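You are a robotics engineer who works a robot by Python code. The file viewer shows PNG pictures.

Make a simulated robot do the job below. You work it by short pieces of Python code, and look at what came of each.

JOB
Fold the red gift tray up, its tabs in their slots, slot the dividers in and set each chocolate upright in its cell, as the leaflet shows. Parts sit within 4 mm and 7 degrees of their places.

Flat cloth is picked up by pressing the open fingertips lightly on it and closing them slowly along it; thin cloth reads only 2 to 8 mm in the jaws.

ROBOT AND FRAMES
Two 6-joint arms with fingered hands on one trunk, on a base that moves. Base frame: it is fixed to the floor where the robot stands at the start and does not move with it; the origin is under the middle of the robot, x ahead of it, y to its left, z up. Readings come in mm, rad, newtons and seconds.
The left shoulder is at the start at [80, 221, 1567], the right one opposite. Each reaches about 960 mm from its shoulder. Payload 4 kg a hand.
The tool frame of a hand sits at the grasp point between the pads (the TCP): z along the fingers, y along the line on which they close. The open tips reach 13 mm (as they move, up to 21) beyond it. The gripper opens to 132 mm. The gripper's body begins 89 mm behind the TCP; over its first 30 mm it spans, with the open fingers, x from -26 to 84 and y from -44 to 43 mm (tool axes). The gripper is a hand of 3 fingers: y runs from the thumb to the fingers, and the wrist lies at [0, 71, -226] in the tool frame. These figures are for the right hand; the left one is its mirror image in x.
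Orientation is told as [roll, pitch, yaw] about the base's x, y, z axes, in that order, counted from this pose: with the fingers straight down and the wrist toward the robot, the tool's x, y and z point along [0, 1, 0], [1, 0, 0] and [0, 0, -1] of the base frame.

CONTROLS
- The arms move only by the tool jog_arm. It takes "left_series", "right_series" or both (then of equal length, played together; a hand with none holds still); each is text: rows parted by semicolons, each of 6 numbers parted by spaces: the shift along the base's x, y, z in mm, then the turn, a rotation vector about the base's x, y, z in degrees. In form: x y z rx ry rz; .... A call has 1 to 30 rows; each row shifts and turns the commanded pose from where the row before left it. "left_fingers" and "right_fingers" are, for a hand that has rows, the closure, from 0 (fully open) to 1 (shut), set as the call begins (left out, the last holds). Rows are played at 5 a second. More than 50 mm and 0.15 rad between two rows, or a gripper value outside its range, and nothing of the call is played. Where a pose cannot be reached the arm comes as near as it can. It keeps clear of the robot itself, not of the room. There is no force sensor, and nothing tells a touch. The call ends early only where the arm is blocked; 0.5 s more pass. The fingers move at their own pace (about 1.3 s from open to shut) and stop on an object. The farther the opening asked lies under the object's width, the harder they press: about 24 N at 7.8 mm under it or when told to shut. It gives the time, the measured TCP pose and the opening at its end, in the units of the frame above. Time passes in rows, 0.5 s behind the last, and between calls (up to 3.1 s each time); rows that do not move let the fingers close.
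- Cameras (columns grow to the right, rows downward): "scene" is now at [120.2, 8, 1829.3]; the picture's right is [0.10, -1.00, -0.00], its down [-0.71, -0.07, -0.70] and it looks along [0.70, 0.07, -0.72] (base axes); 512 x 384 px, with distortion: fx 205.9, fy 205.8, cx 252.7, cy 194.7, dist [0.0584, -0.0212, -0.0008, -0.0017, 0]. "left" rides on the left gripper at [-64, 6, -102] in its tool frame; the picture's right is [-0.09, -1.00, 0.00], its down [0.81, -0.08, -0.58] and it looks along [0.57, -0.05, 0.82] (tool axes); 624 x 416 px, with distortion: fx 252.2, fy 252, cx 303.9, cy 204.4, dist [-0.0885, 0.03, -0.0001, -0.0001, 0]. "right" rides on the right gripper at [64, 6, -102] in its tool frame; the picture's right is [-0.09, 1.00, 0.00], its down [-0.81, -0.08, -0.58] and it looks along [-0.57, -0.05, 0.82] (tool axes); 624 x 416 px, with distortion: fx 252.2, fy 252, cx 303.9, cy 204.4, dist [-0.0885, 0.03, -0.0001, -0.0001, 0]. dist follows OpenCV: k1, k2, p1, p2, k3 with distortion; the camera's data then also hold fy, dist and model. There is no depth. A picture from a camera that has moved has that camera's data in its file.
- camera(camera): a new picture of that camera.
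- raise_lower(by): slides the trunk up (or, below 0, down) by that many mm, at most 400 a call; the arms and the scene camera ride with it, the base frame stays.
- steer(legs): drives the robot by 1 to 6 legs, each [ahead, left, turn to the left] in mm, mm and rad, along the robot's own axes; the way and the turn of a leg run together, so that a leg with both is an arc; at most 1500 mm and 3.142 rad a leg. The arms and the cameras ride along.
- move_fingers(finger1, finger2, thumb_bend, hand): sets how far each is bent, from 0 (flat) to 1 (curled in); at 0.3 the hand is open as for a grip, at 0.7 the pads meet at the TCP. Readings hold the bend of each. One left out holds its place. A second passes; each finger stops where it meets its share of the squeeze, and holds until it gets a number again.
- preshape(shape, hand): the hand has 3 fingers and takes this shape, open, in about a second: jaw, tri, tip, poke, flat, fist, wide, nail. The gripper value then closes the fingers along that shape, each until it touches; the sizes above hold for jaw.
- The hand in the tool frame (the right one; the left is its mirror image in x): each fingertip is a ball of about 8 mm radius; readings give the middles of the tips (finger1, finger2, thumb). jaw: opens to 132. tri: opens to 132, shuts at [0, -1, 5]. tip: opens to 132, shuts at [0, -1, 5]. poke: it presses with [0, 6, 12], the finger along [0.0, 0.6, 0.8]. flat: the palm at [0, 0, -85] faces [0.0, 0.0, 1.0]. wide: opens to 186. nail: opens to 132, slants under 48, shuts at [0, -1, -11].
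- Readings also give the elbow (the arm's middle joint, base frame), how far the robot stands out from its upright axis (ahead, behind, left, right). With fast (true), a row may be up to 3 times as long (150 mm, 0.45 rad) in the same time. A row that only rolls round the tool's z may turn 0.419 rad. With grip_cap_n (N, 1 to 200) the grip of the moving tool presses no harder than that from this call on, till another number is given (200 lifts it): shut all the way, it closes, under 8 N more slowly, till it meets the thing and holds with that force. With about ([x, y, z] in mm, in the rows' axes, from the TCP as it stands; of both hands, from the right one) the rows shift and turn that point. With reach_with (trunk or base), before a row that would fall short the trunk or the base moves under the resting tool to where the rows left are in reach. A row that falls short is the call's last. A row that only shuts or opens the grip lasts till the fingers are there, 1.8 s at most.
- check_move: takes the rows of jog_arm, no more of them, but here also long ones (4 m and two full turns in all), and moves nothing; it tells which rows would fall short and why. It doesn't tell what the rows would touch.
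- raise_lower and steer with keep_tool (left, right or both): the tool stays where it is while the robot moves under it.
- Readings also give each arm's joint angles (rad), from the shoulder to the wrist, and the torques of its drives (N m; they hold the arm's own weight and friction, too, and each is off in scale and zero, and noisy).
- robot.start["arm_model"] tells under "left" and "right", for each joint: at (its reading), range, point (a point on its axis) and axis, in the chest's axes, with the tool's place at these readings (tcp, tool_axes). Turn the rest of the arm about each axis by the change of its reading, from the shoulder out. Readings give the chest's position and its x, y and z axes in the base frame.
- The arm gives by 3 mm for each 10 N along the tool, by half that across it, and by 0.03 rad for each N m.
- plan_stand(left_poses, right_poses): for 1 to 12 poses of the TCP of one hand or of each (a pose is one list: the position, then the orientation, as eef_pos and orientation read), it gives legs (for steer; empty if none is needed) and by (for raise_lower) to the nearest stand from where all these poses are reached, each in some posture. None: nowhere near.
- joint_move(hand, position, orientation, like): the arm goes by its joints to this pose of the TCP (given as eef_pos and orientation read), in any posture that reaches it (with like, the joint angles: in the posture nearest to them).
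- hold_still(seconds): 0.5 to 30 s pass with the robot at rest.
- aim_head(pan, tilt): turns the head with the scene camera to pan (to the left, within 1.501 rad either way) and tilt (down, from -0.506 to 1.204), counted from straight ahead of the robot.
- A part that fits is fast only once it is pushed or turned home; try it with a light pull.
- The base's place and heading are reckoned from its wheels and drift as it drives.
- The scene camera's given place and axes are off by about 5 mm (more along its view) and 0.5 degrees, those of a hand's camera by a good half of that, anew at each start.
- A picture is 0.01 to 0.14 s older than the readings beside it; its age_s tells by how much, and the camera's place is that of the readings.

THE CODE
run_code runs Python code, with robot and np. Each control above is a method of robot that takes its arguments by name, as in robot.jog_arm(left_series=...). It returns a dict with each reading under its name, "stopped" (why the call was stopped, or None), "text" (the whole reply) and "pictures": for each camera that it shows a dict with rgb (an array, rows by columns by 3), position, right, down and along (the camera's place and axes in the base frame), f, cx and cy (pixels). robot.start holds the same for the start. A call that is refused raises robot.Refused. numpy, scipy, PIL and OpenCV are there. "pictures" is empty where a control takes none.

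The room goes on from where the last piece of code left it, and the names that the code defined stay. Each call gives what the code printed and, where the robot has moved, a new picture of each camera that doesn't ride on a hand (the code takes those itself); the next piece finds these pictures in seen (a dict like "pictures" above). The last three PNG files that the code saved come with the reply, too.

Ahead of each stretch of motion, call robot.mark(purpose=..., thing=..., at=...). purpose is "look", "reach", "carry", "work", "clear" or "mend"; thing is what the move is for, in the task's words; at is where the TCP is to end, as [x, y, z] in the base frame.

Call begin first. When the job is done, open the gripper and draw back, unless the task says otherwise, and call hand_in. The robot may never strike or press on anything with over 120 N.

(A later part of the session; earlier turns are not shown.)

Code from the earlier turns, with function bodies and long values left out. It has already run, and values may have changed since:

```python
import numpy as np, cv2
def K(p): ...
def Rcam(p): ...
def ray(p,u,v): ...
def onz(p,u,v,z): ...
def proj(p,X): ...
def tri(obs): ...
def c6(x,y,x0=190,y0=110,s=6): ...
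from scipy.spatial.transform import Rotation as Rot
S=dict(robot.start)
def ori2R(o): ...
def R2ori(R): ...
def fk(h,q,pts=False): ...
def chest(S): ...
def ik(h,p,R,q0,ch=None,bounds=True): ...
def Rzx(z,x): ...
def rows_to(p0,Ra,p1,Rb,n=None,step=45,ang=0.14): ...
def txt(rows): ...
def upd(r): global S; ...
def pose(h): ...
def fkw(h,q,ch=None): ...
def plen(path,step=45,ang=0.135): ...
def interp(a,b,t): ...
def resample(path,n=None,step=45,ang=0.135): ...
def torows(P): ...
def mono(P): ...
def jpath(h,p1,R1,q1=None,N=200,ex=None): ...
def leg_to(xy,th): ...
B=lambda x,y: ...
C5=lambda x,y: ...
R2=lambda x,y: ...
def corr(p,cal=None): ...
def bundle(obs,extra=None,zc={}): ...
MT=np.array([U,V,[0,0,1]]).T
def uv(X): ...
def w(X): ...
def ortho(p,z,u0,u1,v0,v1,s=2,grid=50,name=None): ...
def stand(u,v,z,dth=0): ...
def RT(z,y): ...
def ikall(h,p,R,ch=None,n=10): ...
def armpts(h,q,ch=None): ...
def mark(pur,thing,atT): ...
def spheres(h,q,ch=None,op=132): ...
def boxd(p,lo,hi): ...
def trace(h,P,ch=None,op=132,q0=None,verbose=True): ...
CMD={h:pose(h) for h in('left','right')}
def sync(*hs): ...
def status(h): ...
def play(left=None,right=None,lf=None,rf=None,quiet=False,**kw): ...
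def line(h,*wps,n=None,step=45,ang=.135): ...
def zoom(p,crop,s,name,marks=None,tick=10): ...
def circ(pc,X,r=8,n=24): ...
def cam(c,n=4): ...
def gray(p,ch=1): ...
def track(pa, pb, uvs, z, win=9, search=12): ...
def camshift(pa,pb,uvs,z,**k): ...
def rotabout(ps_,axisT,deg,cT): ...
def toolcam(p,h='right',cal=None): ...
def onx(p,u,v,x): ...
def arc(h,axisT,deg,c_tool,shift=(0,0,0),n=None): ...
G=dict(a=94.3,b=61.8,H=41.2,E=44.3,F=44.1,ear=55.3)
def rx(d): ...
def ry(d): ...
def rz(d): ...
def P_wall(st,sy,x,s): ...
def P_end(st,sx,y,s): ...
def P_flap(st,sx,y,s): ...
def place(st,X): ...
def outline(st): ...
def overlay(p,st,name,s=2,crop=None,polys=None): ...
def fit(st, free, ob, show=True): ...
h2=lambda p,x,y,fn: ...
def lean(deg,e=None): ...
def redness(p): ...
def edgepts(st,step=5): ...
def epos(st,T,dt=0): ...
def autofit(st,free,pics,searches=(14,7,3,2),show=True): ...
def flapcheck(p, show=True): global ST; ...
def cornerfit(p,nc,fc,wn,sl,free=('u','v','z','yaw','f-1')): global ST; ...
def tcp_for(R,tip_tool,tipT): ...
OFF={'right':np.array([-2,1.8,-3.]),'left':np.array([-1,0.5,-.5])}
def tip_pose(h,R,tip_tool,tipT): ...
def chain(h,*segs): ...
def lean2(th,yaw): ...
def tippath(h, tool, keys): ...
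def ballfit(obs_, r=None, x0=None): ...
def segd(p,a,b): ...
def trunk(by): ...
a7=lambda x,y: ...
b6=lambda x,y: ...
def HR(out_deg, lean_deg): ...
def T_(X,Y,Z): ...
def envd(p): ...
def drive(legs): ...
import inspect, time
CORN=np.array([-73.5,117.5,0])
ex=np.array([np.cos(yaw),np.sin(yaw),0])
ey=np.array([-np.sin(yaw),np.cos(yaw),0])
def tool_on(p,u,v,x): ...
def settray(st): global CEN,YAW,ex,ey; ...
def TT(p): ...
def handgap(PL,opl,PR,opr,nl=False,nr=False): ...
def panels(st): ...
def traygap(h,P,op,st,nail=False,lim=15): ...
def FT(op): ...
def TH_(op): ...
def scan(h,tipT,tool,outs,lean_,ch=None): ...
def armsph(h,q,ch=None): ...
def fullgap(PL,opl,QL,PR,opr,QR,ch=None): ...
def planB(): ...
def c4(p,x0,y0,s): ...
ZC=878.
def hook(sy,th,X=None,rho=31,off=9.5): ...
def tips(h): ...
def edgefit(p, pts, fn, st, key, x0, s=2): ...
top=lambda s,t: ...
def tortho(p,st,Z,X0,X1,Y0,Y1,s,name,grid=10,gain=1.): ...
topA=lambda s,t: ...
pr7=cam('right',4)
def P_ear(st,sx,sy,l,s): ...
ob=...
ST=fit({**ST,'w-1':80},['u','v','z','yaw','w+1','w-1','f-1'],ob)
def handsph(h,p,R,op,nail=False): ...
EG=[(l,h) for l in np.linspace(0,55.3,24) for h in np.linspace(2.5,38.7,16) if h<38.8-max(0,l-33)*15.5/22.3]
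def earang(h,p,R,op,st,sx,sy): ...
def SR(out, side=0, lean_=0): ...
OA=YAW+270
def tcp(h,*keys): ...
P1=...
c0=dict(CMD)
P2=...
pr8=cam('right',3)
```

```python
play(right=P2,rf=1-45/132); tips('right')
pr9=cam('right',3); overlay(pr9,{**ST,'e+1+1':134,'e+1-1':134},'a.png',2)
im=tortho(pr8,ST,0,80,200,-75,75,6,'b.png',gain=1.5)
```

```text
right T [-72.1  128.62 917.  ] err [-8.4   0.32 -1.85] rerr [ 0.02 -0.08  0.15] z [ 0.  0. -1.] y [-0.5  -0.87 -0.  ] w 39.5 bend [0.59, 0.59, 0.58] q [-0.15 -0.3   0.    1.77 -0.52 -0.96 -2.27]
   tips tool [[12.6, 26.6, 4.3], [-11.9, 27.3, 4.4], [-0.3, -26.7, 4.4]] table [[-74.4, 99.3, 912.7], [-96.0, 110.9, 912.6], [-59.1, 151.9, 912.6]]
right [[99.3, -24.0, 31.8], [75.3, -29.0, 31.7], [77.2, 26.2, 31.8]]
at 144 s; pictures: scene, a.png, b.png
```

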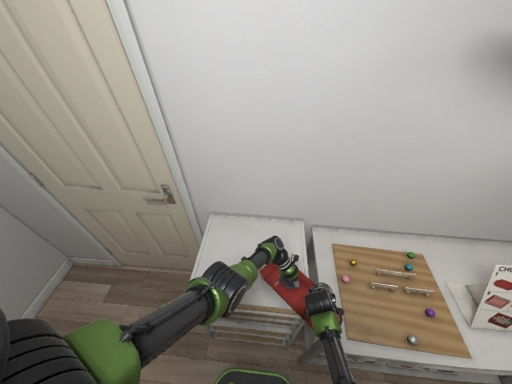

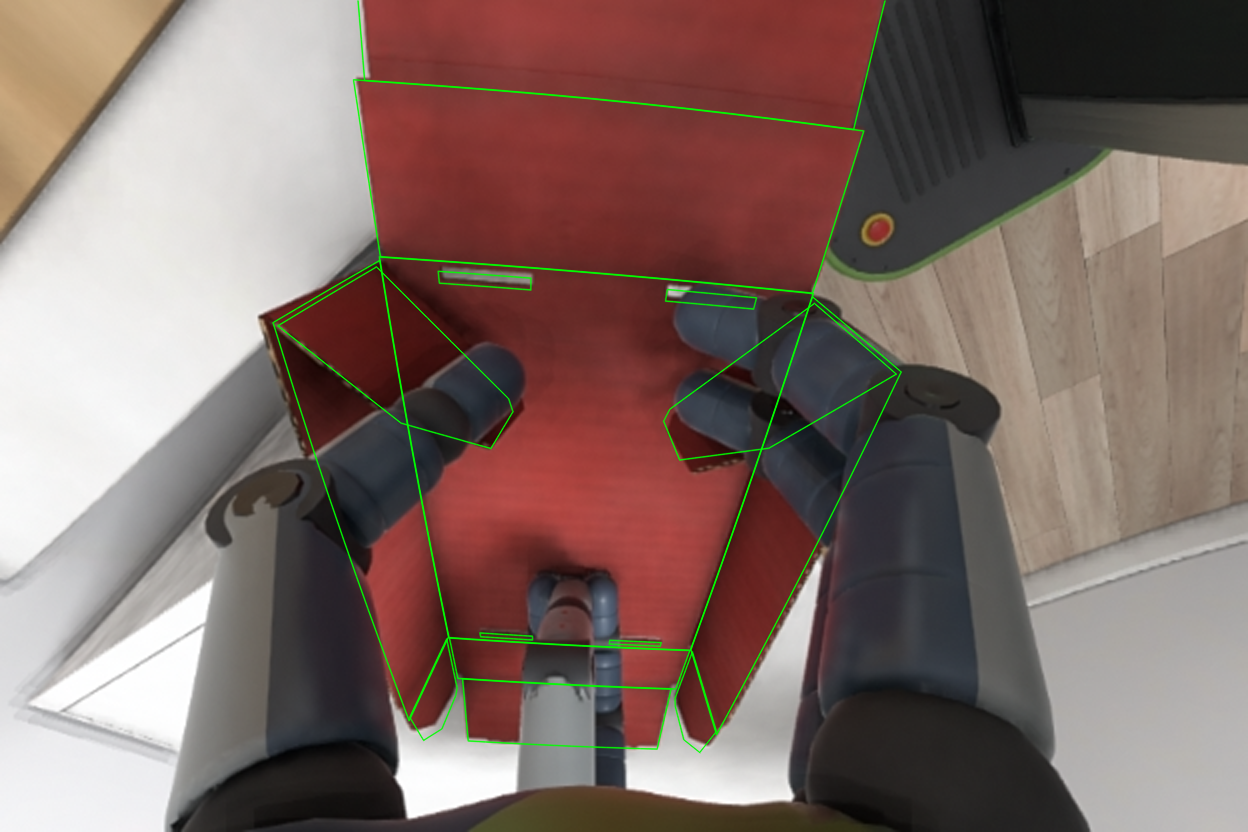

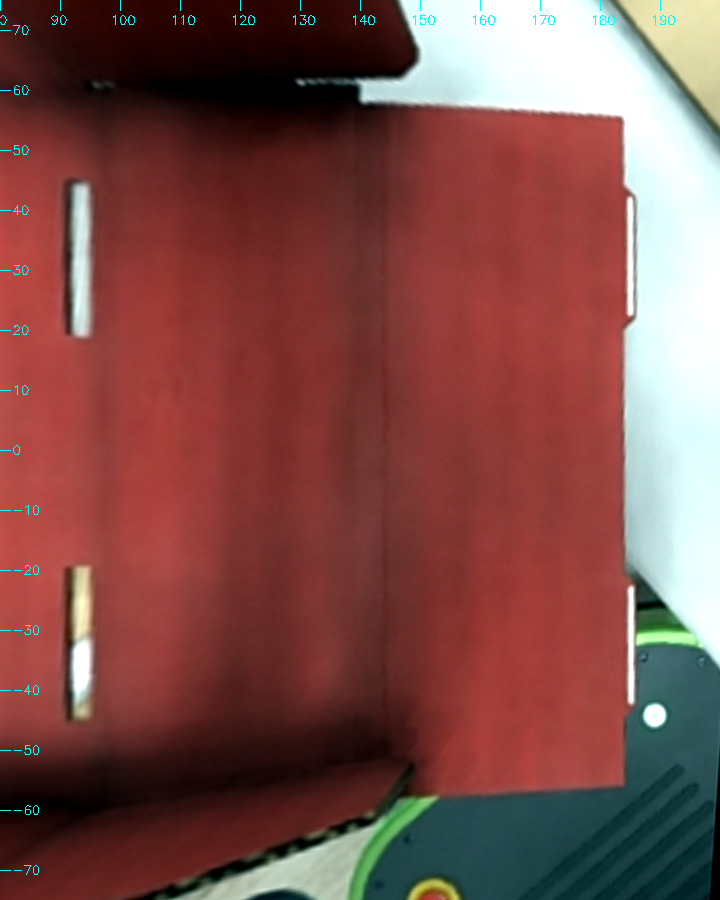

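```python
G.update(E=42.1,F=44.2)
from scipy.optimize import minimize
EL,SL,FL=42.1,4.4,39.8
def chainpts(th):
    a=np.cumsum(th); d=np.stack([np.cos(a),np.sin(a)],1); return np.vstack([[96.2,0],np.array([96.2,0])+np.cumsum(d*np.array([[EL],[SL],[FL]]),0)])
def hand2d(r,z,lam):
    t=np.radians(lam); ux=np.array([np.cos(t),-np.sin(t)]); up=np.array([np.sin(t),np.cos(t)]); c=np.array([r,z])
    return [(c+ux*x,c+ux*x+up*70) for x in(-12,12)],ux,up   # r,z: middle between the two finger tips
def segdist(p,a,b):
    t=np.clip((p-a)@(b-a)/((b-a)@(b-a)),0,1); return a+t*(b-a),t
def sim(path,mu=1.,th0=(0,0,0),floor=False,sub=120,log=None):
    th=np.radians(np.array(th0,float)); tp=th.copy(); anch={}; out=[]; kc=60.; kk=57.3
    for (A,B) in zip(path[:-1],path[1:]):
        prev=None
        for s in np.linspace(0,1,sub+1)[1:]:
            x=np.array(A)*(1-s)+np.array(B)*s; caps,ux,up=hand2d(*x); c=x[:2]
            for it in range(6):
                P=chainpts(th); el=th-tp; lim=np.radians(24)+.515*np.abs(tp); tp=np.where(el>lim,tp+(el-lim)/1.515,tp)
                Tq=-kk*(th-tp); K=np.eye(3)*kk*3; info=[]
                n=np.degrees(th[0])
                if n>60: Tq[0]-=(n-60)*.17
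                if n>91: Tq[0]-=(n-91)*25; K[0,0]+=25*57.3
                if floor and n<0: Tq[0]-=n*200; K[0,0]+=200*57.3
                for j in(1,2):
                    d=np.degrees(th[j])-100
                    if d>0: Tq[j]-=d*20; K[j,j]+=20*57.3
                cs=[]
                for ci,(a,b) in enumerate(caps):
                    for li in(0,1,2):
                        q,t=segdist(a,P[li],P[li+1]); cs.append(((ci,li,0),li,q,a,8.75,t))
                        q2,t2=segdist(P[li+1],a,b)
                        if t2>0: cs.append(((ci,li,1),li,P[li+1],q2,8.75,1))
                new={}
                for key,li,q,o,rr,t in cs:
                    d=q-o; L=np.linalg.norm(d)
                    if L<rr:
                        nrm=d/L; tg=np.array([-nrm[1],nrm[0]]); N=kc*(rr-L); J=np.array([[-(q-P[j])[1],(q-P[j])[0]] if j<=li else [0,0] for j in range(3)])
                        Ft=0
                        if key in anch:
                            Ft0,th_,x_=anch[key]; dl=np.radians(x[2]-x_[2]); rel=q-c
                            dh=(x[:2]-x_[:2])+dl*np.array([rel[1],-rel[0]]); Ft=np.clip(Ft0+kc*(dh-(th-th_)@J)@tg,-mu*N,mu*N)
                        new[key]=(Ft,th.copy(),x.copy()); Tq+=J@(N*nrm+Ft*tg); K+=kc*(np.outer(J@nrm,J@nrm)+np.outer(J@tg,J@tg)); info.append((key,round(t*(EL,SL,FL)[li]),round(N,1),round(Ft/N,1)))
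                anch=new
                # ear tops: a stop under the flap at r=94
                q,t=segdist(np.array([94.,39.]),P[2],P[3]); d=q-[94.,39.]; L=np.linalg.norm(d)
                if n>50 and L<1.5:
                    J=np.array([[-(q-P[j])[1],(q-P[j])[0]] for j in range(3)]); Tq+=J@(kc*(1.5-L)*d/L); K+=kc*np.outer(J@d/L,J@d/L)
                st=np.linalg.solve(K,Tq); th=th+st*min(1,.01/max(1e-9,np.abs(st).max()))
        out.append((np.round(B,0).tolist(),np.degrees(th).round(0).tolist(),chainpts(th)[3].round(0).tolist(),info))
    return out
path=[(204,11,15),(196,16,15),(186,26,15),(172,42,15),(152,56,12),(132,64,8),(112,66,4),(94,62,0),(78,56,-2),(62,46,-5),(58,32,-8),(62,21,-10),(71,16,-12)]
t0=time.time()
for mu in (1.,.5):
    print('mu',mu)
    for o in sim(path,mu,(0,0,24),floor=True,sub=50): print(o)
print(time.time()-t0)
```

```text
mu 1.0
([196, 16, 15], [-2.0, -21.0, 55.0], [176.0, 18.0], [((0, 2, 0), 40, np.float64(13.5), np.float64(0.5))])
([186, 26, 15], [-2.0, -17.0, 73.0], [166.0, 29.0], [((0, 2, 0), 40, np.float64(8.7), np.float64(1.0))])
([172, 42, 15], [10.0, 16.0, 50.0], [152.0, 47.0], [((0, 2, 0), 40, np.float64(0.4), np.float64(0.9))])
([152, 56, 12], [25.0, 21.0, 53.0], [131.0, 60.0], [((0, 2, 0), 37, np.float64(0.5), np.float64(0.1))])
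([132, 64, 8], [41.0, 23.0, 56.0], [110.0, 66.0], [((0, 2, 0), 34, np.float64(0.6), np.float64(-0.1))])
([112, 66, 4], [57.0, 27.0, 57.0], [89.0, 65.0], [((0, 2, 0), 32, np.float64(0.7), np.float64(-0.2))])
([94, 62, 0], [71.0, 33.0, 58.0], [71.0, 56.0], [((0, 2, 0), 31, np.float64(0.8), np.float64(-0.5))])
([78, 56, -2], [82.0, 37.0, 59.0], [60.0, 47.0], [((0, 2, 0), 34, np.float64(0.7), np.float64(-0.7))])
([62, 46, -5], [91.0, 51.0, 60.0], [55.0, 30.0], [((1, 2, 0), 16, np.float64(1.6), np.float64(-0.7))])
([58, 32, -8], [92.0, 74.0, 62.0], [64.0, 14.0], [((1, 2, 0), 21, np.float64(1.3), np.float64(-1.0))])
([62, 21, -10], [90.0, 90.0, 66.0], [76.0, 6.0], [((1, 2, 0), 25, np.float64(1.3), np.float64(-1.0))])
([71, 16, -12], [89.0, 100.0, 78.0], [91.0, 2.0], [((1, 2, 0), 23, np.float64(2.0), np.float64(-1.0))])
mu 0.5
([196, 16, 15], [-2.0, -21.0, 55.0], [176.0, 18.0], [((0, 2, 0), 40, np.float64(13.7), np.float64(0.5))])
([186, 26, 15], [0.0, 13.0, 40.0], [166.0, 33.0], [((0, 2, 1), 40, np.float64(0.6), np.float64(0.5))])
([172, 42, 15], [7.0, 21.0, 47.0], [152.0, 46.0], [((0, 2, 0), 40, np.float64(0.6), np.float64(0.5))])
([152, 56, 12], [20.0, 29.0, 51.0], [132.0, 57.0], [((0, 2, 0), 40, np.float64(0.6), np.float64(0.4))])
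([132, 64, 8], [29.0, 38.0, 53.0], [115.0, 59.0], [((0, 2, 0), 40, np.float64(0.7), np.float64(-0.3))])
([112, 66, 4], [6.0, 16.0, 30.0], [166.0, 38.0], [])
([94, 62, 0], [3.0, 11.0, 26.0], [173.0, 29.0], [])
([78, 56, -2], [3.0, 11.0, 26.0], [173.0, 29.0], [])
([62, 46, -5], [3.0, 11.0, 26.0], [173.0, 29.0], [])
([58, 32, -8], [3.0, 11.0, 26.0], [173.0, 29.0], [])
([62, 21, -10], [3.0, 11.0, 26.0], [173.0, 29.0], [])
([71, 16, -12], [3.0, 11.0, 26.0], [173.0, 29.0], [])
12.5725417137146
at 144 s; pictures: none, as the robot has not moved
```

```python
def test(path,th0,floor,mus=(.4,.7,1.1),offs=((0,0),(3,3),(-3,-2),(3,-2),(-3,3)),show=False):
    for mu in mus:
        for o in offs:
            R=sim([(r+o[0],z+o[1],l) for r,z,l in path],mu,th0,floor,sub=40)
            tipz=[x[2][1] for x in R if 85<x[2][0]<125 and x[1][0]<85]
            print(mu,o,'end',R[-1][1],R[-1][2],'min tip z over ears',min(tipz) if tipz else None,'l',[x[3][0][1] if x[3] else None for x in R],'n',[int(x[1][0]) for x in R])
path=[(204,9.5,12),(192,14,12),(180,22,14),(167,35,15),(150,47,14),(132,56,10),(114,59,5),(96,58,0),(80,54,-2),(64,45,-5),(58,32,-8),(62,21,-10),(71,16,-12)]
test(path,(0,0,24),True)
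```

```text
0.4 (0, 0) end [0.0, 18.0, 26.0] [171.0, 29.0] min tip z over ears 52.0 l [40, 40, 32, 33, 40, 40, None, None, None, None, None, None] n [-1, 1, 8, 17, 22, 18, 0, 0, 0, 0, 0, 0]
0.4 (3, 3) end [0.0, 5.0, 39.0] [171.0, 28.0] min tip z over ears None l [40, 40, 38, 40, None, None, None, None, None, None, None, None] n [-2, 0, 5, 13, 1, 0, 0, 0, 0, 0, 0, 0]
0.4 (-3, -2) end [0.0, 22.0, 24.0] [170.0, 31.0] min tip z over ears 48.0 l [40, 40, 27, 31, 40, 39, 40, None, None, None, None, None] n [-1, 2, 10, 17, 22, 20, 22, 0, 0, 0, 0, 0]
0.4 (3, -2) end [2.0, 25.0, 24.0] [167.0, 34.0] min tip z over ears 49.0 l [40, 40, 32, 32, 38, None, 40, None, None, None, None, None] n [-2, 0, 6, 16, 22, 21, 26, 10, 2, 2, 2, 2]
0.4 (-3, 3) end [0.0, 15.0, 26.0] [173.0, 27.0] min tip z over ears 53.0 l [40, 40, 32, 36, 40, None, None, None, None, None, None, None] n [-1, 2, 10, 18, 21, 0, 0, 0, 0, 0, 0, 0]
0.7 (0, 0) end [89.0, 86.0, 93.0] [91.0, 3.0] min tip z over ears 55.0 l [40, 40, 30, 28, 32, 36, 40, 33, 35, 30, 28, 25] n [-3, 0, 11, 24, 34, 43, 50, 52, 67, 82, 86, 89]
0.7 (3, 3) end [42.0, 76.0, 90.0] [90.0, 14.0] min tip z over ears 14.0 l [40, 40, 37, 35, 36, 38, 40, 34, 37, 36, 36, 40] n [-2, -1, 7, 20, 32, 42, 49, 51, 60, 68, 65, 42]
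0.7 (-3, -2) end [88.0, 81.0, 91.0] [86.0, 4.0] min tip z over ears 52.0 l [40, 40, 26, 25, 31, 37, 31, 35, 35, 33, 32, 28] n [-2, 1, 13, 25, 34, 42, 42, 50, 70, 82, 86, 88]
0.7 (3, -2) end [89.0, 97.0, 89.0] [96.0, 2.0] min tip z over ears 55.0 l [40, 40, 40, 28, 29, 32, 39, 29, 28, 26, 26, 24] n [-2, 0, 9, 22, 33, 43, 51, 51, 72, 84, 87, 89]
0.7 (-3, 3) end [88.0, 72.0, 97.0] [85.0, 5.0] min tip z over ears 56.0 l [40, 40, 30, 30, 34, 39, 34, 36, 40, 36, 30, 25] n [-2, 1, 13, 26, 36, 45, 45, 53, 62, 78, 85, 88]
1.1 (0, 0) end [89.0, 94.0, 84.0] [91.0, 2.0] min tip z over ears 59.0 l [40, 40, 31, 27, 26, 27, 31, 38, 22, 23, 25, 24] n [-3, 0, 10, 26, 42, 55, 67, 75, 82, 90, 91, 89]
1.1 (3, 3) end [89.0, 100.0, 87.0] [97.0, 2.0] min tip z over ears 61.0 l [40, 40, 39, 36, 34, 32, 33, 37, 19, 18, 21, 19] n [-2, -4, 4, 19, 35, 49, 63, 73, 83, 91, 89, 89]
1.1 (-3, -2) end [88.0, 78.0, 94.0] [86.0, 4.0] min tip z over ears 54.0 l [40, 40, 27, 23, 25, 29, 36, 23, 31, 31, 31, 29] n [-4, 0, 12, 28, 42, 53, 63, 67, 75, 85, 88, 88]
1.1 (3, -2) end [89.0, 100.0, 85.0] [96.0, 2.0] min tip z over ears 58.0 l [40, 40, 32, 28, 26, 26, 30, 37, 23, 24, 26, 24] n [-2, -1, 8, 22, 38, 51, 63, 71, 76, 85, 88, 89]
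1.1 (-3, 3) end [88.0, 74.0, 96.0] [85.0, 5.0] min tip z over ears 61.0 l [40, 40, 31, 28, 28, 29, 32, 38, 20, 23, 25, 24] n [-5, 0, 12, 29, 45, 59, 71, 80, 89, 93, 91, 88]
at 144 s; pictures: none, as the robot has not moved
```

```python
ST.update({'e+1+1':72,'e+1-1':72}); ST['u']+=1*ex[0]; ST['v']+=1*ex[1]; settray(ST); OA=YAW+270
OFF['right']=np.array([-7.,-.6,-1.5]); OFF['left']=np.array([.5,2.5,-2.])
FC=np.array([0,1.7,3.5])
def roll_keys(sx,path,Y=0): return [(SR(OA,sx*l),T_(sx*r,Y,z),1) for r,z,l in path]
RHR=SR(OA-12,14); XR=38
def planswap():
    c0=dict(CMD)
    PRh=tippath('right',np.array([0,0,4.4]),[(HR(OA+8,0),T_(100,0,42),1),(HR(OA+4,0),T_(108,0,58),1),(SR(OA,4),T_(92,0,66),1),(SR(OA-8,10),T_(50,0,58),2),(RHR,T_(XR,0,34),2),(RHR,T_(XR,0,14),1),(RHR,T_(XR,0,6),2)])
    PL=tcp('left',(HR(146,12),T_(-42,0,28),1),(HR(152,10),T_(-52,-4,72),2),(HR(190,12),T_(-100,-20,96),6),(HR(OA,17),T_(-126,-20,72),6),(HR(OA,13),T_(-128,-3,56),1),(HR(OA,7),T_(-128,10,46),1),(HR(OA,0),T_(-128,10,37),1))
    CMD['left']=PL[-1]
    PL2=tcp('left',(HR(OA,0),T_(-128,0,36),2),(HR(OA-5,0),T_(-125,0,36),2),(HR(OA-10,0),T_(-118,0,36),1),(HR(OA-10,0),T_(-95,0,36),2),(HR(OA-10,0),T_(-85,0,36),2))
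    CMD['left']=PL2[-1]
    PL3=tippath('left',FC,[(HR(OA-8,0),T_(-102,0,44),1),(HR(OA-4,0),T_(-125,0,62),1),(SR(OA,-8),T_(-185,0,50),2),(SR(OA,-12),T_(-204,0,25),1)]+roll_keys(-1,path))
    CMD.update(c0); return PRh,PL,PL2,PL3
PRh,PL,PL2,PL3=planswap()
for dz in (0,-40,-80):
    ch=(chest(S)[0]+[0,0,dz],chest(S)[1]); print('dz',dz)
    QR=trace('right',PRh,ch,op=40); QL=trace('left',PL+PL2[1:]+PL3[1:],ch,op=40); print(QL[:,3].round(1),QL[:,6].round(1))
    print(fullgap(PL+PL2[1:]+PL3[1:],60,QL,PRh,40,QR,ch))
print(traygap('right',PRh[3:],40,ST),traygap('left',PL[1:-3],132,ST))
```

```text
dz 0
right ikerr 0.0 maxdq 0.12 q6 -1.1 -0.96 q7 -2.32 -1.75 {'leaflet': (586, 'cam', 1), 'table': (90, 'finger', 10), 'cab': (0, 'finger', 10), 'wall': (403, 'finger', 10), 'div': (270, 'finger', 2)}
left ikerr 32.9 maxdq 0.23 q6 -1.49 -0.56 q7 1.07 3.0 {'leaflet': (718, 'finger', 0), 'table': (150, 'finger', 0), 'cab': (-6, 'finger', 0), 'wall': (204, 'cam', 32), 'div': (356, 'finger', 0)}
[0.4 0.6 0.8 1.  1.1 1.2 1.2 1.3 1.4 1.4 1.4 1.5 1.5 1.5 1.5 1.5 1.4 1.2 1.1 1.1 1.2 1.2 1.2 1.2 1.2 1.2 1.2 1.2 1.2 1.3 1.2 1.1 0.9 0.8 0.9 0.9 1.  1.1 1.2 1.3 1.3 1.3
 1.2 1.2 1.2 1.1] [1.1 1.2 1.3 1.4 1.5 1.6 1.7 1.8 1.9 2.  2.  2.1 2.2 2.3 2.5 2.7 2.7 2.8 2.9 2.9 2.9 2.8 2.7 2.6 2.6 2.7 2.7 2.7 2.7 2.8 2.7 2.6 2.5 2.4 2.5 2.5 2.6 2.6 2.8 2.9 3.  3.
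 3.  3.  3.  3. ]
(2.5, 'wrist', 'wrist', 44)
dz -40
right ikerr 0.0 maxdq 0.12 q6 -1.2 -1.06 q7 -2.38 -1.83 {'leaflet': (586, 'cam', 1), 'table': (90, 'finger', 10), 'cab': (0, 'finger', 10), 'wall': (403, 'finger', 10), 'div': (270, 'finger', 2)}
left ikerr 30.9 maxdq 0.18 q6 -1.58 -0.67 q7 1.27 3.0 {'leaflet': (718, 'finger', 0), 'table': (150, 'finger', 0), 'cab': (-6, 'finger', 0), 'wall': (204, 'cam', 32), 'div': (356, 'finger', 0)}
[0.8 0.9 1.  1.2 1.2 1.3 1.4 1.4 1.5 1.5 1.6 1.6 1.6 1.6 1.6 1.6 1.5 1.4 1.3 1.3 1.3 1.3 1.3 1.3 1.3 1.3 1.3 1.3 1.4 1.4 1.3 1.3 1.1 1.  1.1 1.1 1.2 1.2 1.3 1.4 1.4 1.4
 1.4 1.3 1.3 1.3] [1.3 1.3 1.4 1.5 1.6 1.7 1.8 1.9 2.  2.  2.1 2.2 2.3 2.4 2.6 2.8 2.8 2.9 2.9 2.9 2.9 2.8 2.8 2.7 2.7 2.7 2.7 2.8 2.8 2.8 2.8 2.7 2.6 2.5 2.6 2.6 2.7 2.7 2.8 2.9 3.  3.
 3.  3.  3.  3. ]
(2.5, 'wrist', 'wrist', 44)
dz -80
right ikerr 0.0 maxdq 0.12 q6 -1.3 -1.16 q7 -2.44 -1.89 {'leaflet': (586, 'cam', 1), 'table': (90, 'finger', 10), 'cab': (0, 'finger', 10), 'wall': (403, 'finger', 10), 'div': (270, 'finger', 2)}
left ikerr 29.5 maxdq 0.17 q6 -1.65 -0.78 q7 1.4 3.0 {'leaflet': (718, 'finger', 0), 'table': (150, 'finger', 0), 'cab': (-6, 'finger', 0), 'wall': (204, 'cam', 32), 'div': (356, 'finger', 0)}
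[1.  1.1 1.2 1.3 1.4 1.4 1.5 1.5 1.6 1.6 1.7 1.7 1.7 1.7 1.7 1.7 1.6 1.5 1.4 1.4 1.4 1.4 1.4 1.4 1.4 1.5 1.5 1.5 1.5 1.5 1.5 1.4 1.2 1.2 1.2 1.2 1.3 1.4 1.5 1.5 1.5 1.5
 1.5 1.5 1.4 1.4] [1.4 1.4 1.5 1.6 1.7 1.8 1.9 2.  2.  2.1 2.2 2.3 2.4 2.5 2.7 2.8 2.8 2.9 2.9 2.9 2.9 2.9 2.8 2.7 2.7 2.8 2.8 2.8 2.8 2.8 2.8 2.8 2.7 2.6 2.7 2.7 2.7 2.8 2.9 2.9 3.  3.
 3.  3.  3.  3. ]
(2.5, 'wrist', 'wrist', 44)
{'base': (-3.7, 'f tip', 7), 'w-1': (9.4, 'f prox', 7), 'w+1': (11.4, 'thumb prox', 7), 'cab': (-1.2, 'f tip', 7)} {'base': (9.3, 'f tip', 0), 'n-1': (-0.2, 'f tip', 0), 'cab': (2.6, 'f tip', 0), 'e-1-1': (14.4, 'f tip', 14)}
at 144 s; pictures: none, as the robot has not moved
```

```python
RHR=SR(OA-12,22)
def roll_keys(sx,path,Y=6,ln=10,yw=0): return [(SR(OA+yw,sx*l,ln),T_(sx*r,Y,z),1) for r,z,l in path]
path=[(204,10,12),(192,14,12),(180,22,14),(167,36,15),(151,49,14),(133,58,10),(114,60,5),(96,59,0),(80,54,-2),(64,45,-4),(58,32,-6),(62,21,-8),(72,15,-8)]
def planswap():
    c0=dict(CMD)
    PRh=tippath('right',np.array([6,0,4.4]),[(HR(OA+8,0),T_(106,0,42),1),(SR(OA+4,3),T_(114,0,58),1),(SR(OA,8),T_(98,0,68),1),(SR(OA-8,17),T_(56,0,58),2),(RHR,T_(XR+6,0,34),2),(RHR,T_(XR+6,0,14),1),(RHR,T_(XR+6,0,5.5),2),(RHR,T_(XR+6,0,5.5),1)])
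    PL0=[CMD['left']]*9+tcp('left',(HR(146,12),T_(-42,0,18),1),(HR(146,12),T_(-43,0,40),1)); CMD['left']=PL0[-1]
    PL=tcp('left',(HR(154,10),T_(-56,-4,76),2),(HR(190,12),T_(-100,-20,96),5),(HR(OA,17),T_(-126,-20,72),6),(HR(OA,13),T_(-128,-3,56),1),(HR(OA,7),T_(-128,10,46),1),(HR(OA,0),T_(-128,10,37),1))
    CMD['left']=PL[-1]
    PL2=tcp('left',(HR(OA,0),T_(-128,0,36),2),(HR(OA-5,0),T_(-125,0,36),2),(HR(OA-10,0),T_(-118,0,36),1),(HR(OA-10,0),T_(-95,0,36),2),(HR(OA-10,0),T_(-85,0,36),2))
    CMD['left']=PL2[-1]
    PL3=tippath('left',FC,[(HR(OA-8,0),T_(-102,0,44),1),(HR(OA-4,3),T_(-125,0,62),1),(SR(OA,-8,8),T_(-185,4,50),2),(SR(OA,-12,10),T_(-204,6,25),1)]+roll_keys(-1,path))
    CMD.update(c0); return PRh,PL0,PL,PL2,PL3
PRh,PL0,PL,PL2,PL3=planswap(); print(len(PRh),len(PL0))
AL=PL0+PL[1:]+PL2[1:]+PL3[1:]
QR=trace('right',PRh,op=40); QL=trace('left',AL,op=40); print(QL[:,6].round(2)); print(fullgap(AL,60,QL,PRh,40,QR),fullgap(PL,132,QL[11:],PRh[-1:],40,QR[-1:]))
print(traygap('right',PRh[3:],40,ST),traygap('left',PL[2:-3],132,ST),traygap('left',PL3[-4:],0,{**ST,'e-1-1':90,'e-1+1':90,'n-1':90,'f-1':180}))
print([earang('left',PL2[-1][0]+MT@OFF['left'],PL2[-1][1],40,ST,-1,sy) for sy in(-1,1)],np.abs(np.array(torows(AL))).max(0))
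```

```text
12 12
right ikerr 0.0 maxdq 0.13 q6 -1.0 -0.8 q7 -2.32 -1.78 {'leaflet': (583, 'cam', 2), 'table': (90, 'finger', 11), 'cab': (1, 'finger', 10), 'wall': (405, 'finger', 11), 'div': (271, 'finger', 2)}
left ikerr 21.0 maxdq 0.22 q6 -1.48 -0.48 q7 1.07 3.0 {'leaflet': (718, 'finger', 0), 'table': (150, 'finger', 9), 'cab': (-6, 'finger', 0), 'wall': (215, 'cam', 42), 'div': (356, 'finger', 9)}
[1.07 1.07 1.07 1.07 1.07 1.07 1.07 1.07 1.07 1.07 1.13 1.23 1.36 1.47 1.57 1.66 1.75 1.85 1.95 2.03 2.12 2.22 2.35 2.5  2.7  2.75 2.81 2.86 2.86 2.86 2.79 2.73 2.61
 2.65 2.68 2.7  2.71 2.73 2.76 2.65 2.54 2.33 2.26 2.31 2.36 2.44 2.54 2.66 2.78 2.92 3.   3.   3.   3.   3.  ]
(12.1, 'thumb mid', 'f tip', 7) (22.4, 'thumb tip', 'f mid', 0)
{'base': (-3.0, 'f tip', 7), 'w-1': (10.2, 'f prox', 7), 'w+1': (9.7, 'thumb prox', 8), 'cab': (-0.2, 'f tip', 8)} {'e-1-1': (14.4, 'f tip', 11)} {'n-1': (4.2, 'f tip', 3), 'f-1': (4.2, 'f tip', 3), 'e-1+1': (2.5, 'f tip', 3), 'base': (5.3, 'f tip', 3), 'e-1-1': (2.1, 'f tip', 3), 'cab': (8.1, 'f tip', 3)}
[(132, [31.0, 39.0], 'f tip'), (130, [31.0, 39.0], 'thumb tip')] [15.16 28.96 25.01  4.67  6.54  7.2 ]
at 144 s; pictures: none, as the robot has not moved
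```

```python
XR=42; PRh,PL0,PL,PL2,PL3=planswap()
PRh=[(p+MT@(-3*ey)*min(1,i/6),R) for i,(p,R) in enumerate(PRh)]
mark('reach','floor of the gift tray',uv(PRh[-1][0]))
play(left=PL0,right=PRh); tips('right')
mark('reach','ears of the gift tray',uv(PL[-1][0]))
play(left=PL,lf=0); tips('left')
pr=cam('right',3); pl=cam('left',3); overlay(pr,ST,'a.png',2); overlay(pl,ST,'b.png',2)
```

```text
left T [-168.86  207.42  921.4 ] err [-1.2   1.35 -1.45] rerr [0.14 0.01 0.04] z [ 0.17 -0.11 -0.98] y [-0.81  0.55 -0.21] w 0.0 bend [0.73, 0.73, 0.73] q [-0.48  0.52  0.    0.72  0.91 -1.45  1.23]
   tips tool [[-11.9, 1.6, 3.5], [12.7, 2.4, 3.5], [-0.6, 0.5, 0.1]] table [[-162.9, 217.8, 917.7], [-177.3, 197.8, 917.5], [-168.9, 208.2, 921.2]]
right T [-100.53  153.34  898.5 ] err [-6.    1.63  4.37] rerr [ 0.6  -0.32 -0.32] z [-0.28  0.25 -0.93] y [-0.78 -0.62  0.07] w 44.7 bend [0.57, 0.56, 0.56] q [-0.1  -0.32  0.    1.7  -0.51 -0.81 -1.74]
   tips tool [[11.9, 30.5, 5.5], [-12.0, 29.9, 5.3], [0.2, -30.8, 4.2]] table [[-119.2, 127.0, 891.0], [-132.1, 145.0, 900.0], [-77.5, 173.4, 892.5]]
right [[46.2, -31.6, 10.2], [24.8, -26.1, 19.2], [48.2, 30.7, 11.6]]
left T [-226.5   269.24  919.1 ] err [-0.21  0.83 -0.75] rerr [ 0.    0.   -0.16] z [ 0.  0. -1.] y [-0.65 -0.76  0.  ] w 131.2 bend [0.3, 0.3, 0.3] q [-0.52  0.29  0.    1.12  0.18 -0.74  2.86]
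   tips tool [[-12.4, 74.2, 5.3], [12.4, 73.8, 4.7], [0.2, -74.6, 4.0]] table [[-283.9, 220.6, 913.8], [-264.7, 204.9, 914.4], [-178.2, 326.1, 915.1]]
left [[-140.1, -65.9, 32.9], [-115.3, -65.6, 33.5], [-127.1, 82.9, 34.2]]
at 152 s; pictures: scene, a.png, b.png
```

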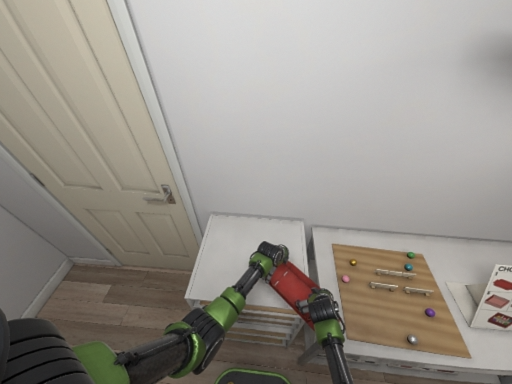

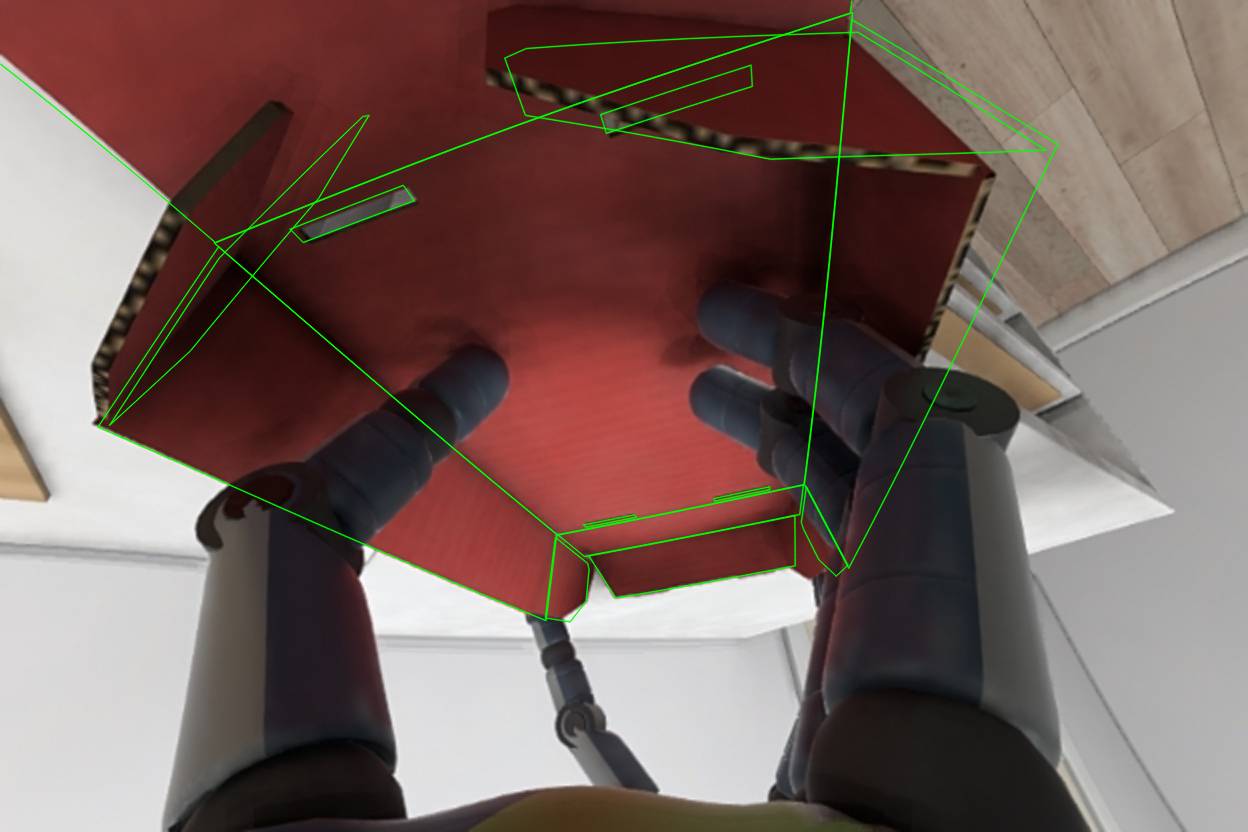

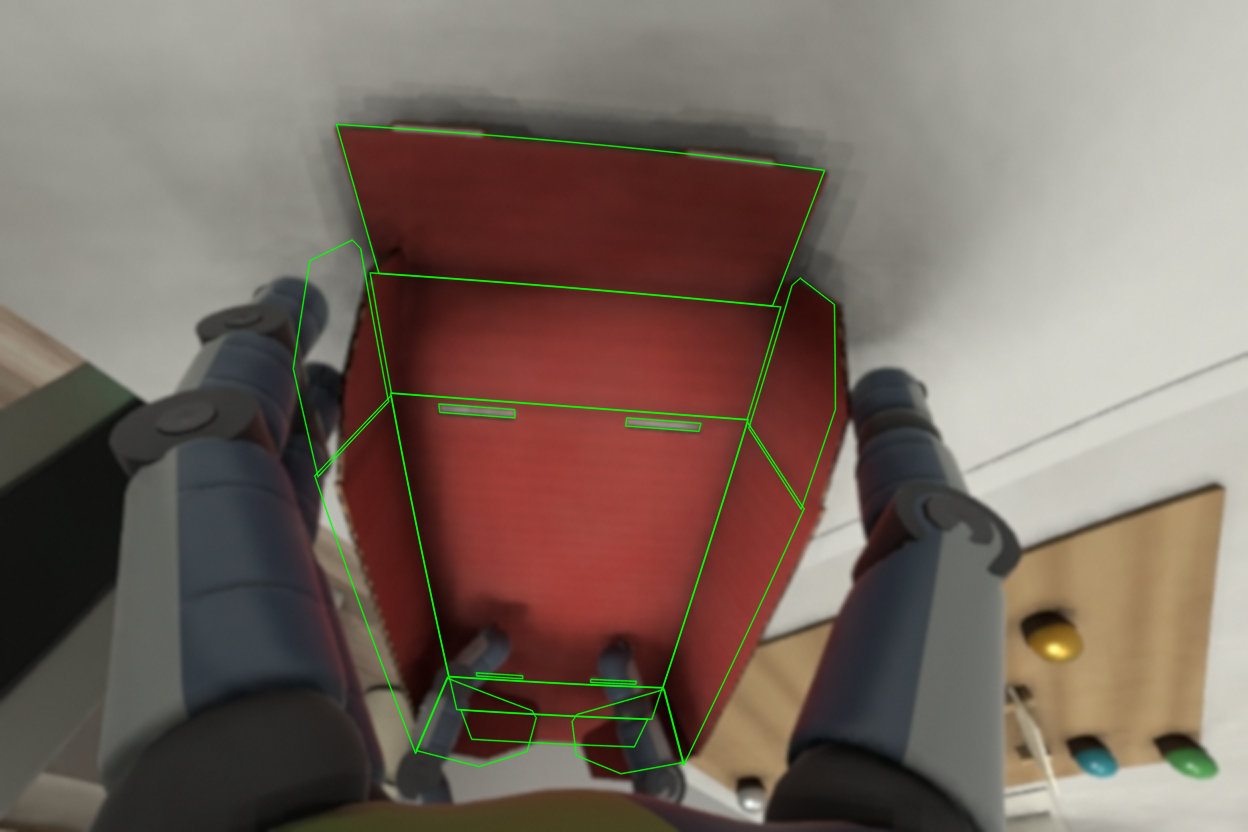

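```python
ob=[h2(pr,297,236,lambda s:[91.7,45.1,0]),h2(pr,411,193,lambda s:[91.7,19.2,0]),h2(pr,607,128,lambda s:[91.7,-19.2,0]),h2(pr,584,526,lambda s:[-91.7,45.1,0]),h2(pr,770,489,lambda s:[-91.7,-45.1,0]),
h2(pr,95,423,lambda s:P_wall(s,1,94,G['H'])),h2(pr,992,178,lambda s:P_wall(s,-1,94,G['H'])),h2(pr,548,619,lambda s:P_wall(s,1,-94,G['H'])),
h2(pr,278,103,lambda s:P_ear(s,1,1,55.3,23)),h2(pr,175,207,lambda s:P_ear(s,1,1,33,37.2)),h2(pr,487,76,lambda s:P_ear(s,1,-1,55.3,23)),h2(pr,488,12,lambda s:P_ear(s,1,-1,55.3,5))]
s=fit(ST,['u','v','z','yaw','w+1','w-1','e+1+1','e+1-1'],ob); overlay(pr,s,'a.png',2)
ob=[h2(pl,440,408,lambda s:[-91.7,-45.1,0]),h2(pl,516,413,lambda s:[-91.7,-19.2,0]),h2(pl,626,422,lambda s:[-91.7,19.2,0]),h2(pl,700,427,lambda s:[-91.7,45.1,0]),h2(pl,337,124,lambda s:P_flap(s,-1,-55.2,G['F'])),h2(pl,826,170,lambda s:P_flap(s,-1,55.2,G['F'])),
h2(pl,822,508,lambda s:P_wall(s,1,-94,G['H'])),h2(pl,340,480,lambda s:P_wall(s,-1,-94,G['H'])),h2(pl,698,752,lambda s:P_wall(s,1,94,G['H']))]
s2=fit(s,['u','v','z','yaw','w+1','w-1','f-1'],ob); overlay(pl,s2,'b.png',2); zoom(pl,(370,120,460,400),3,'c.png',tick=20)
```

```text
{'u': -131.4, 'v': 182.1, 'z': 880.9, 'yaw': -41.5, 'w+1': 89.7, 'w-1': 89.5, 'e+1+1': 62.1, 'e+1-1': 70.4} res [ 8.6  7.3  6.4  5.8  6.1 11.   1.   1.  16.5 31.5  2.1  3. ]
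{'u': -133.8, 'v': 181.0, 'z': 880.3, 'yaw': -40.0, 'w+1': 69.1, 'w-1': 89.7, 'f-1': 22.5} res [0.8 0.6 0.9 0.7 0.9 1.  1.3 0.5 3.3]
at 152 s; pictures: a.png, b.png, c.png
```

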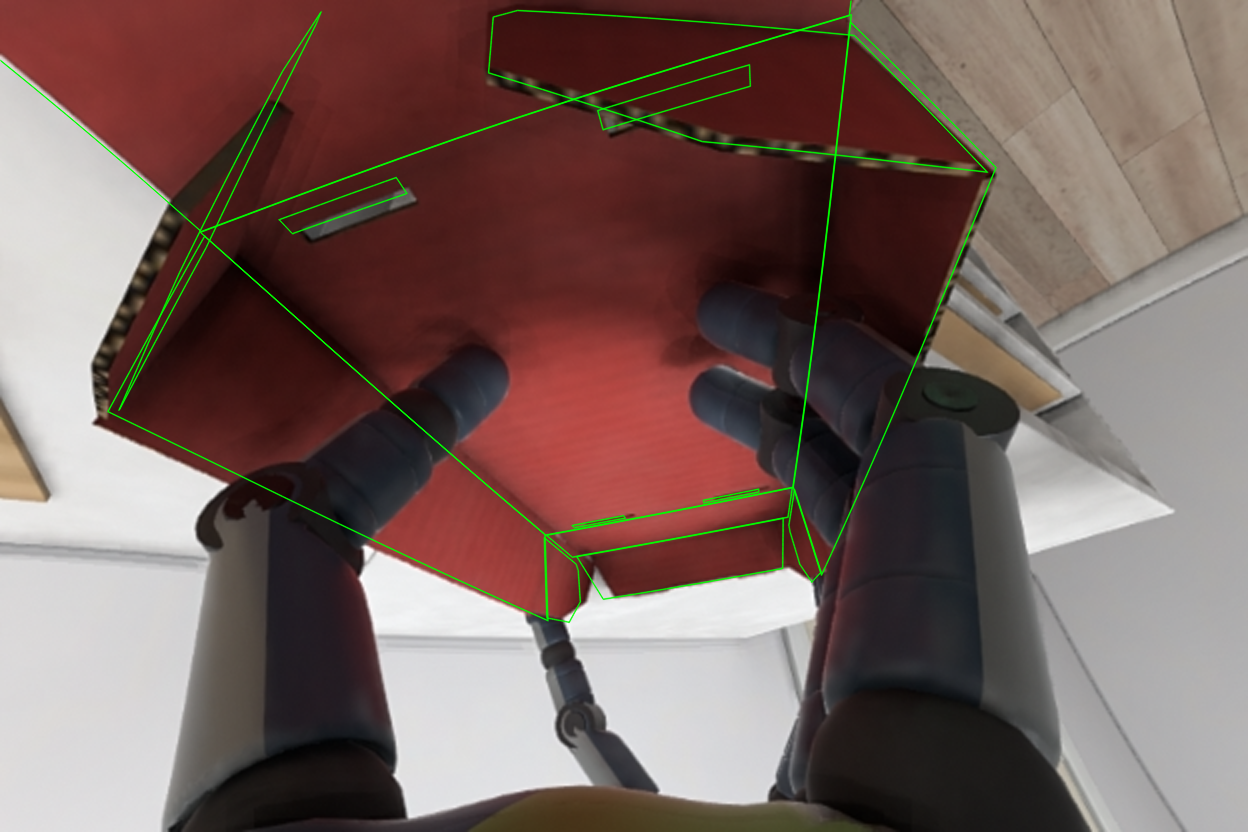

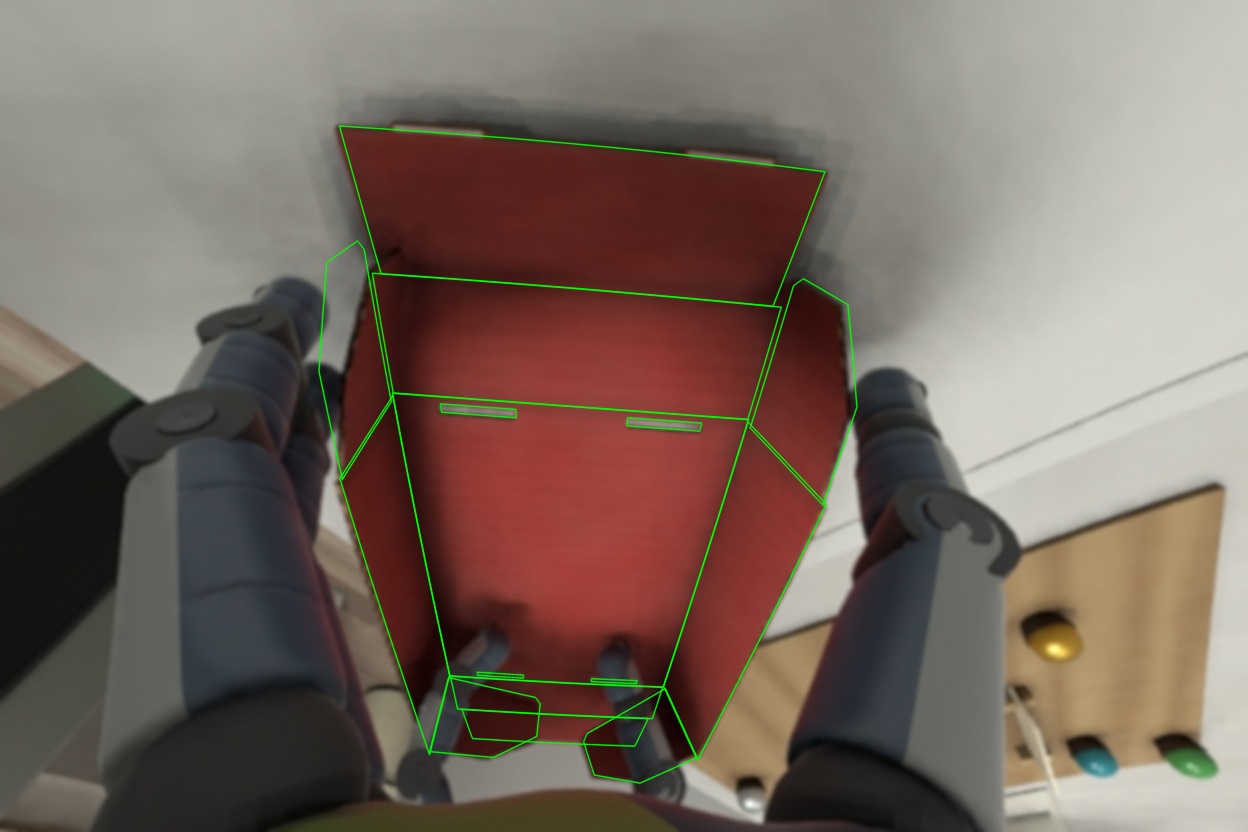

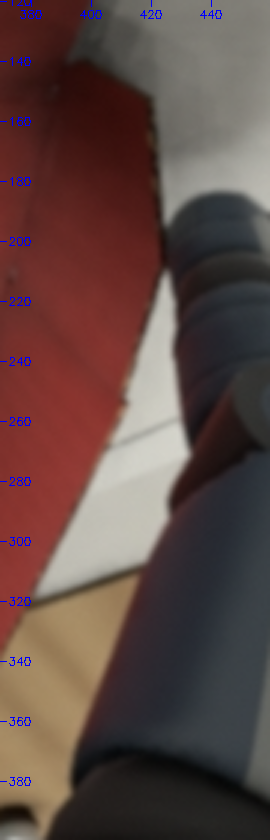

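```python
obR=[h2(pr,300,236,lambda s:[91.7,45.1,0]),h2(pr,411,193,lambda s:[91.7,19.2,0]),h2(pr,607,128,lambda s:[91.7,-19.2,0]),h2(pr,584,526,lambda s:[-91.7,45.1,0]),h2(pr,770,489,lambda s:[-91.7,-45.1,0]),
h2(pr,97,423,lambda s:P_wall(s,1,94,G['H'])),h2(pr,990,178,lambda s:P_wall(s,-1,94,G['H'])),h2(pr,548,619,lambda s:P_wall(s,1,-94,G['H'])),
h2(pr,285,106,lambda s:P_ear(s,1,1,55.3,5)),h2(pr,177,209,lambda s:P_ear(s,1,1,55.3,23)),h2(pr,102,366,lambda s:P_ear(s,1,1,33,38.5)),h2(pr,487,76,lambda s:P_ear(s,1,-1,55.3,23)),h2(pr,488,12,lambda s:P_ear(s,1,-1,55.3,5))]
s=fit({**ST,'w+1':72},['u','v','z','yaw','w+1','w-1','e+1+1','e+1-1'],obR)
s=fit(s,['u','v','z','yaw','w+1','w-1','e+1+1','e+1-1','f-1'],obR+ob); overlay(pr,s,'a.png',2)
```

```text
{'u': -135.7, 'v': 181.1, 'z': 880.0, 'yaw': -39.4, 'w+1': 70.1, 'w-1': 89.3, 'e+1+1': 62.7, 'e+1-1': 68.3} res [1.3 1.1 2.7 2.3 2.  4.  2.6 6.2 4.1 5.4 3.8 2.8 3.7]
{'u': -134.9, 'v': 181.6, 'z': 880.3, 'yaw': -40.0, 'w+1': 70.3, 'w-1': 89.4, 'e+1+1': 63.2, 'e+1-1': 68.5, 'f-1': 24.6} res [0.9 1.  2.7 0.6 1.2 5.3 1.6 8.  3.  6.5 4.6 2.7 3.8 2.3 2.2 2.4 2.2 2.4 0.9 2.2 2.1 3.3]
at 152 s; pictures: a.png
```

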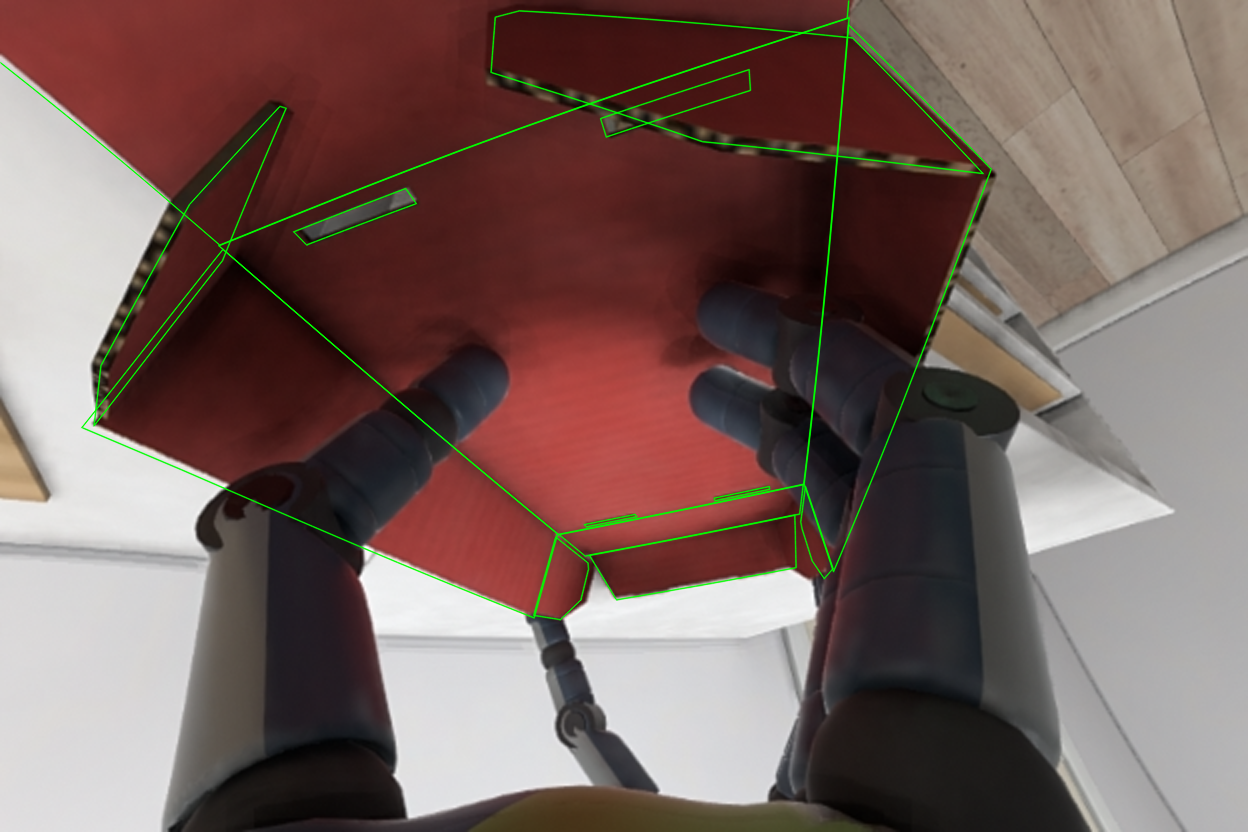

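```python
ST=dict(s2); ST.update({'w+1':70.,'w-1':76.,'e+1+1':63.,'e+1-1':68.,'z':880.6}); settray(ST); OFF['left']=np.array([0,1.,-1.])
PL2=tcp('left',(HR(OA,0),T_(-128,1,36),2),(HR(OA-5,0),T_(-125,1,36),2),(HR(OA-10,0),T_(-117,1,36),1),(HR(OA-10,0),T_(-93,1,36),2),(HR(OA-10,0),T_(-80,1,36),2))
print([earang('left',PL2[-1][0]+MT@OFF['left'],PL2[-1][1],42,ST,-1,sy) for sy in(-1,1)],handgap(PL2,45,[pose('right')],45))
mark('work','ears of the gift tray',uv(PL2[-1][0]))
play(left=PL2,lf=1-45/132); tips('left')
pr=cam('right',3); pl=cam('left',3); s={**ST,'e-1+1':138,'e-1-1':138}; overlay(pr,s,'a.png',2); overlay(pl,s,'b.png',2)
```

```text
[(134, [36.0, 36.0], 'f tip'), (132, [38.0, 34.0], 'thumb tip')] (82.8, 'f tip', 'f tip', 9)
left T [-195.76  232.08  916.8 ] err [-1.4  -0.17 -0.8 ] rerr [ 0.01  0.08 -0.19] z [-0.  0. -1.] y [-0.77 -0.64  0.  ] w 41.9 bend [0.58, 0.58, 0.57] q [-0.6   0.26  0.    1.16  0.27 -0.76  2.72]
   tips tool [[-11.8, 27.6, 4.4], [11.7, 28.1, 5.3], [0.8, -28.9, 4.2]] table [[-224.5, 223.5, 912.4], [-209.9, 205.1, 911.5], [-173.0, 249.9, 912.6]]
left [[-96.8, -25.9, 31.8], [-73.8, -30.5, 30.9], [-74.4, 27.5, 32.0]]
at 155 s; pictures: scene, a.png, b.png
```

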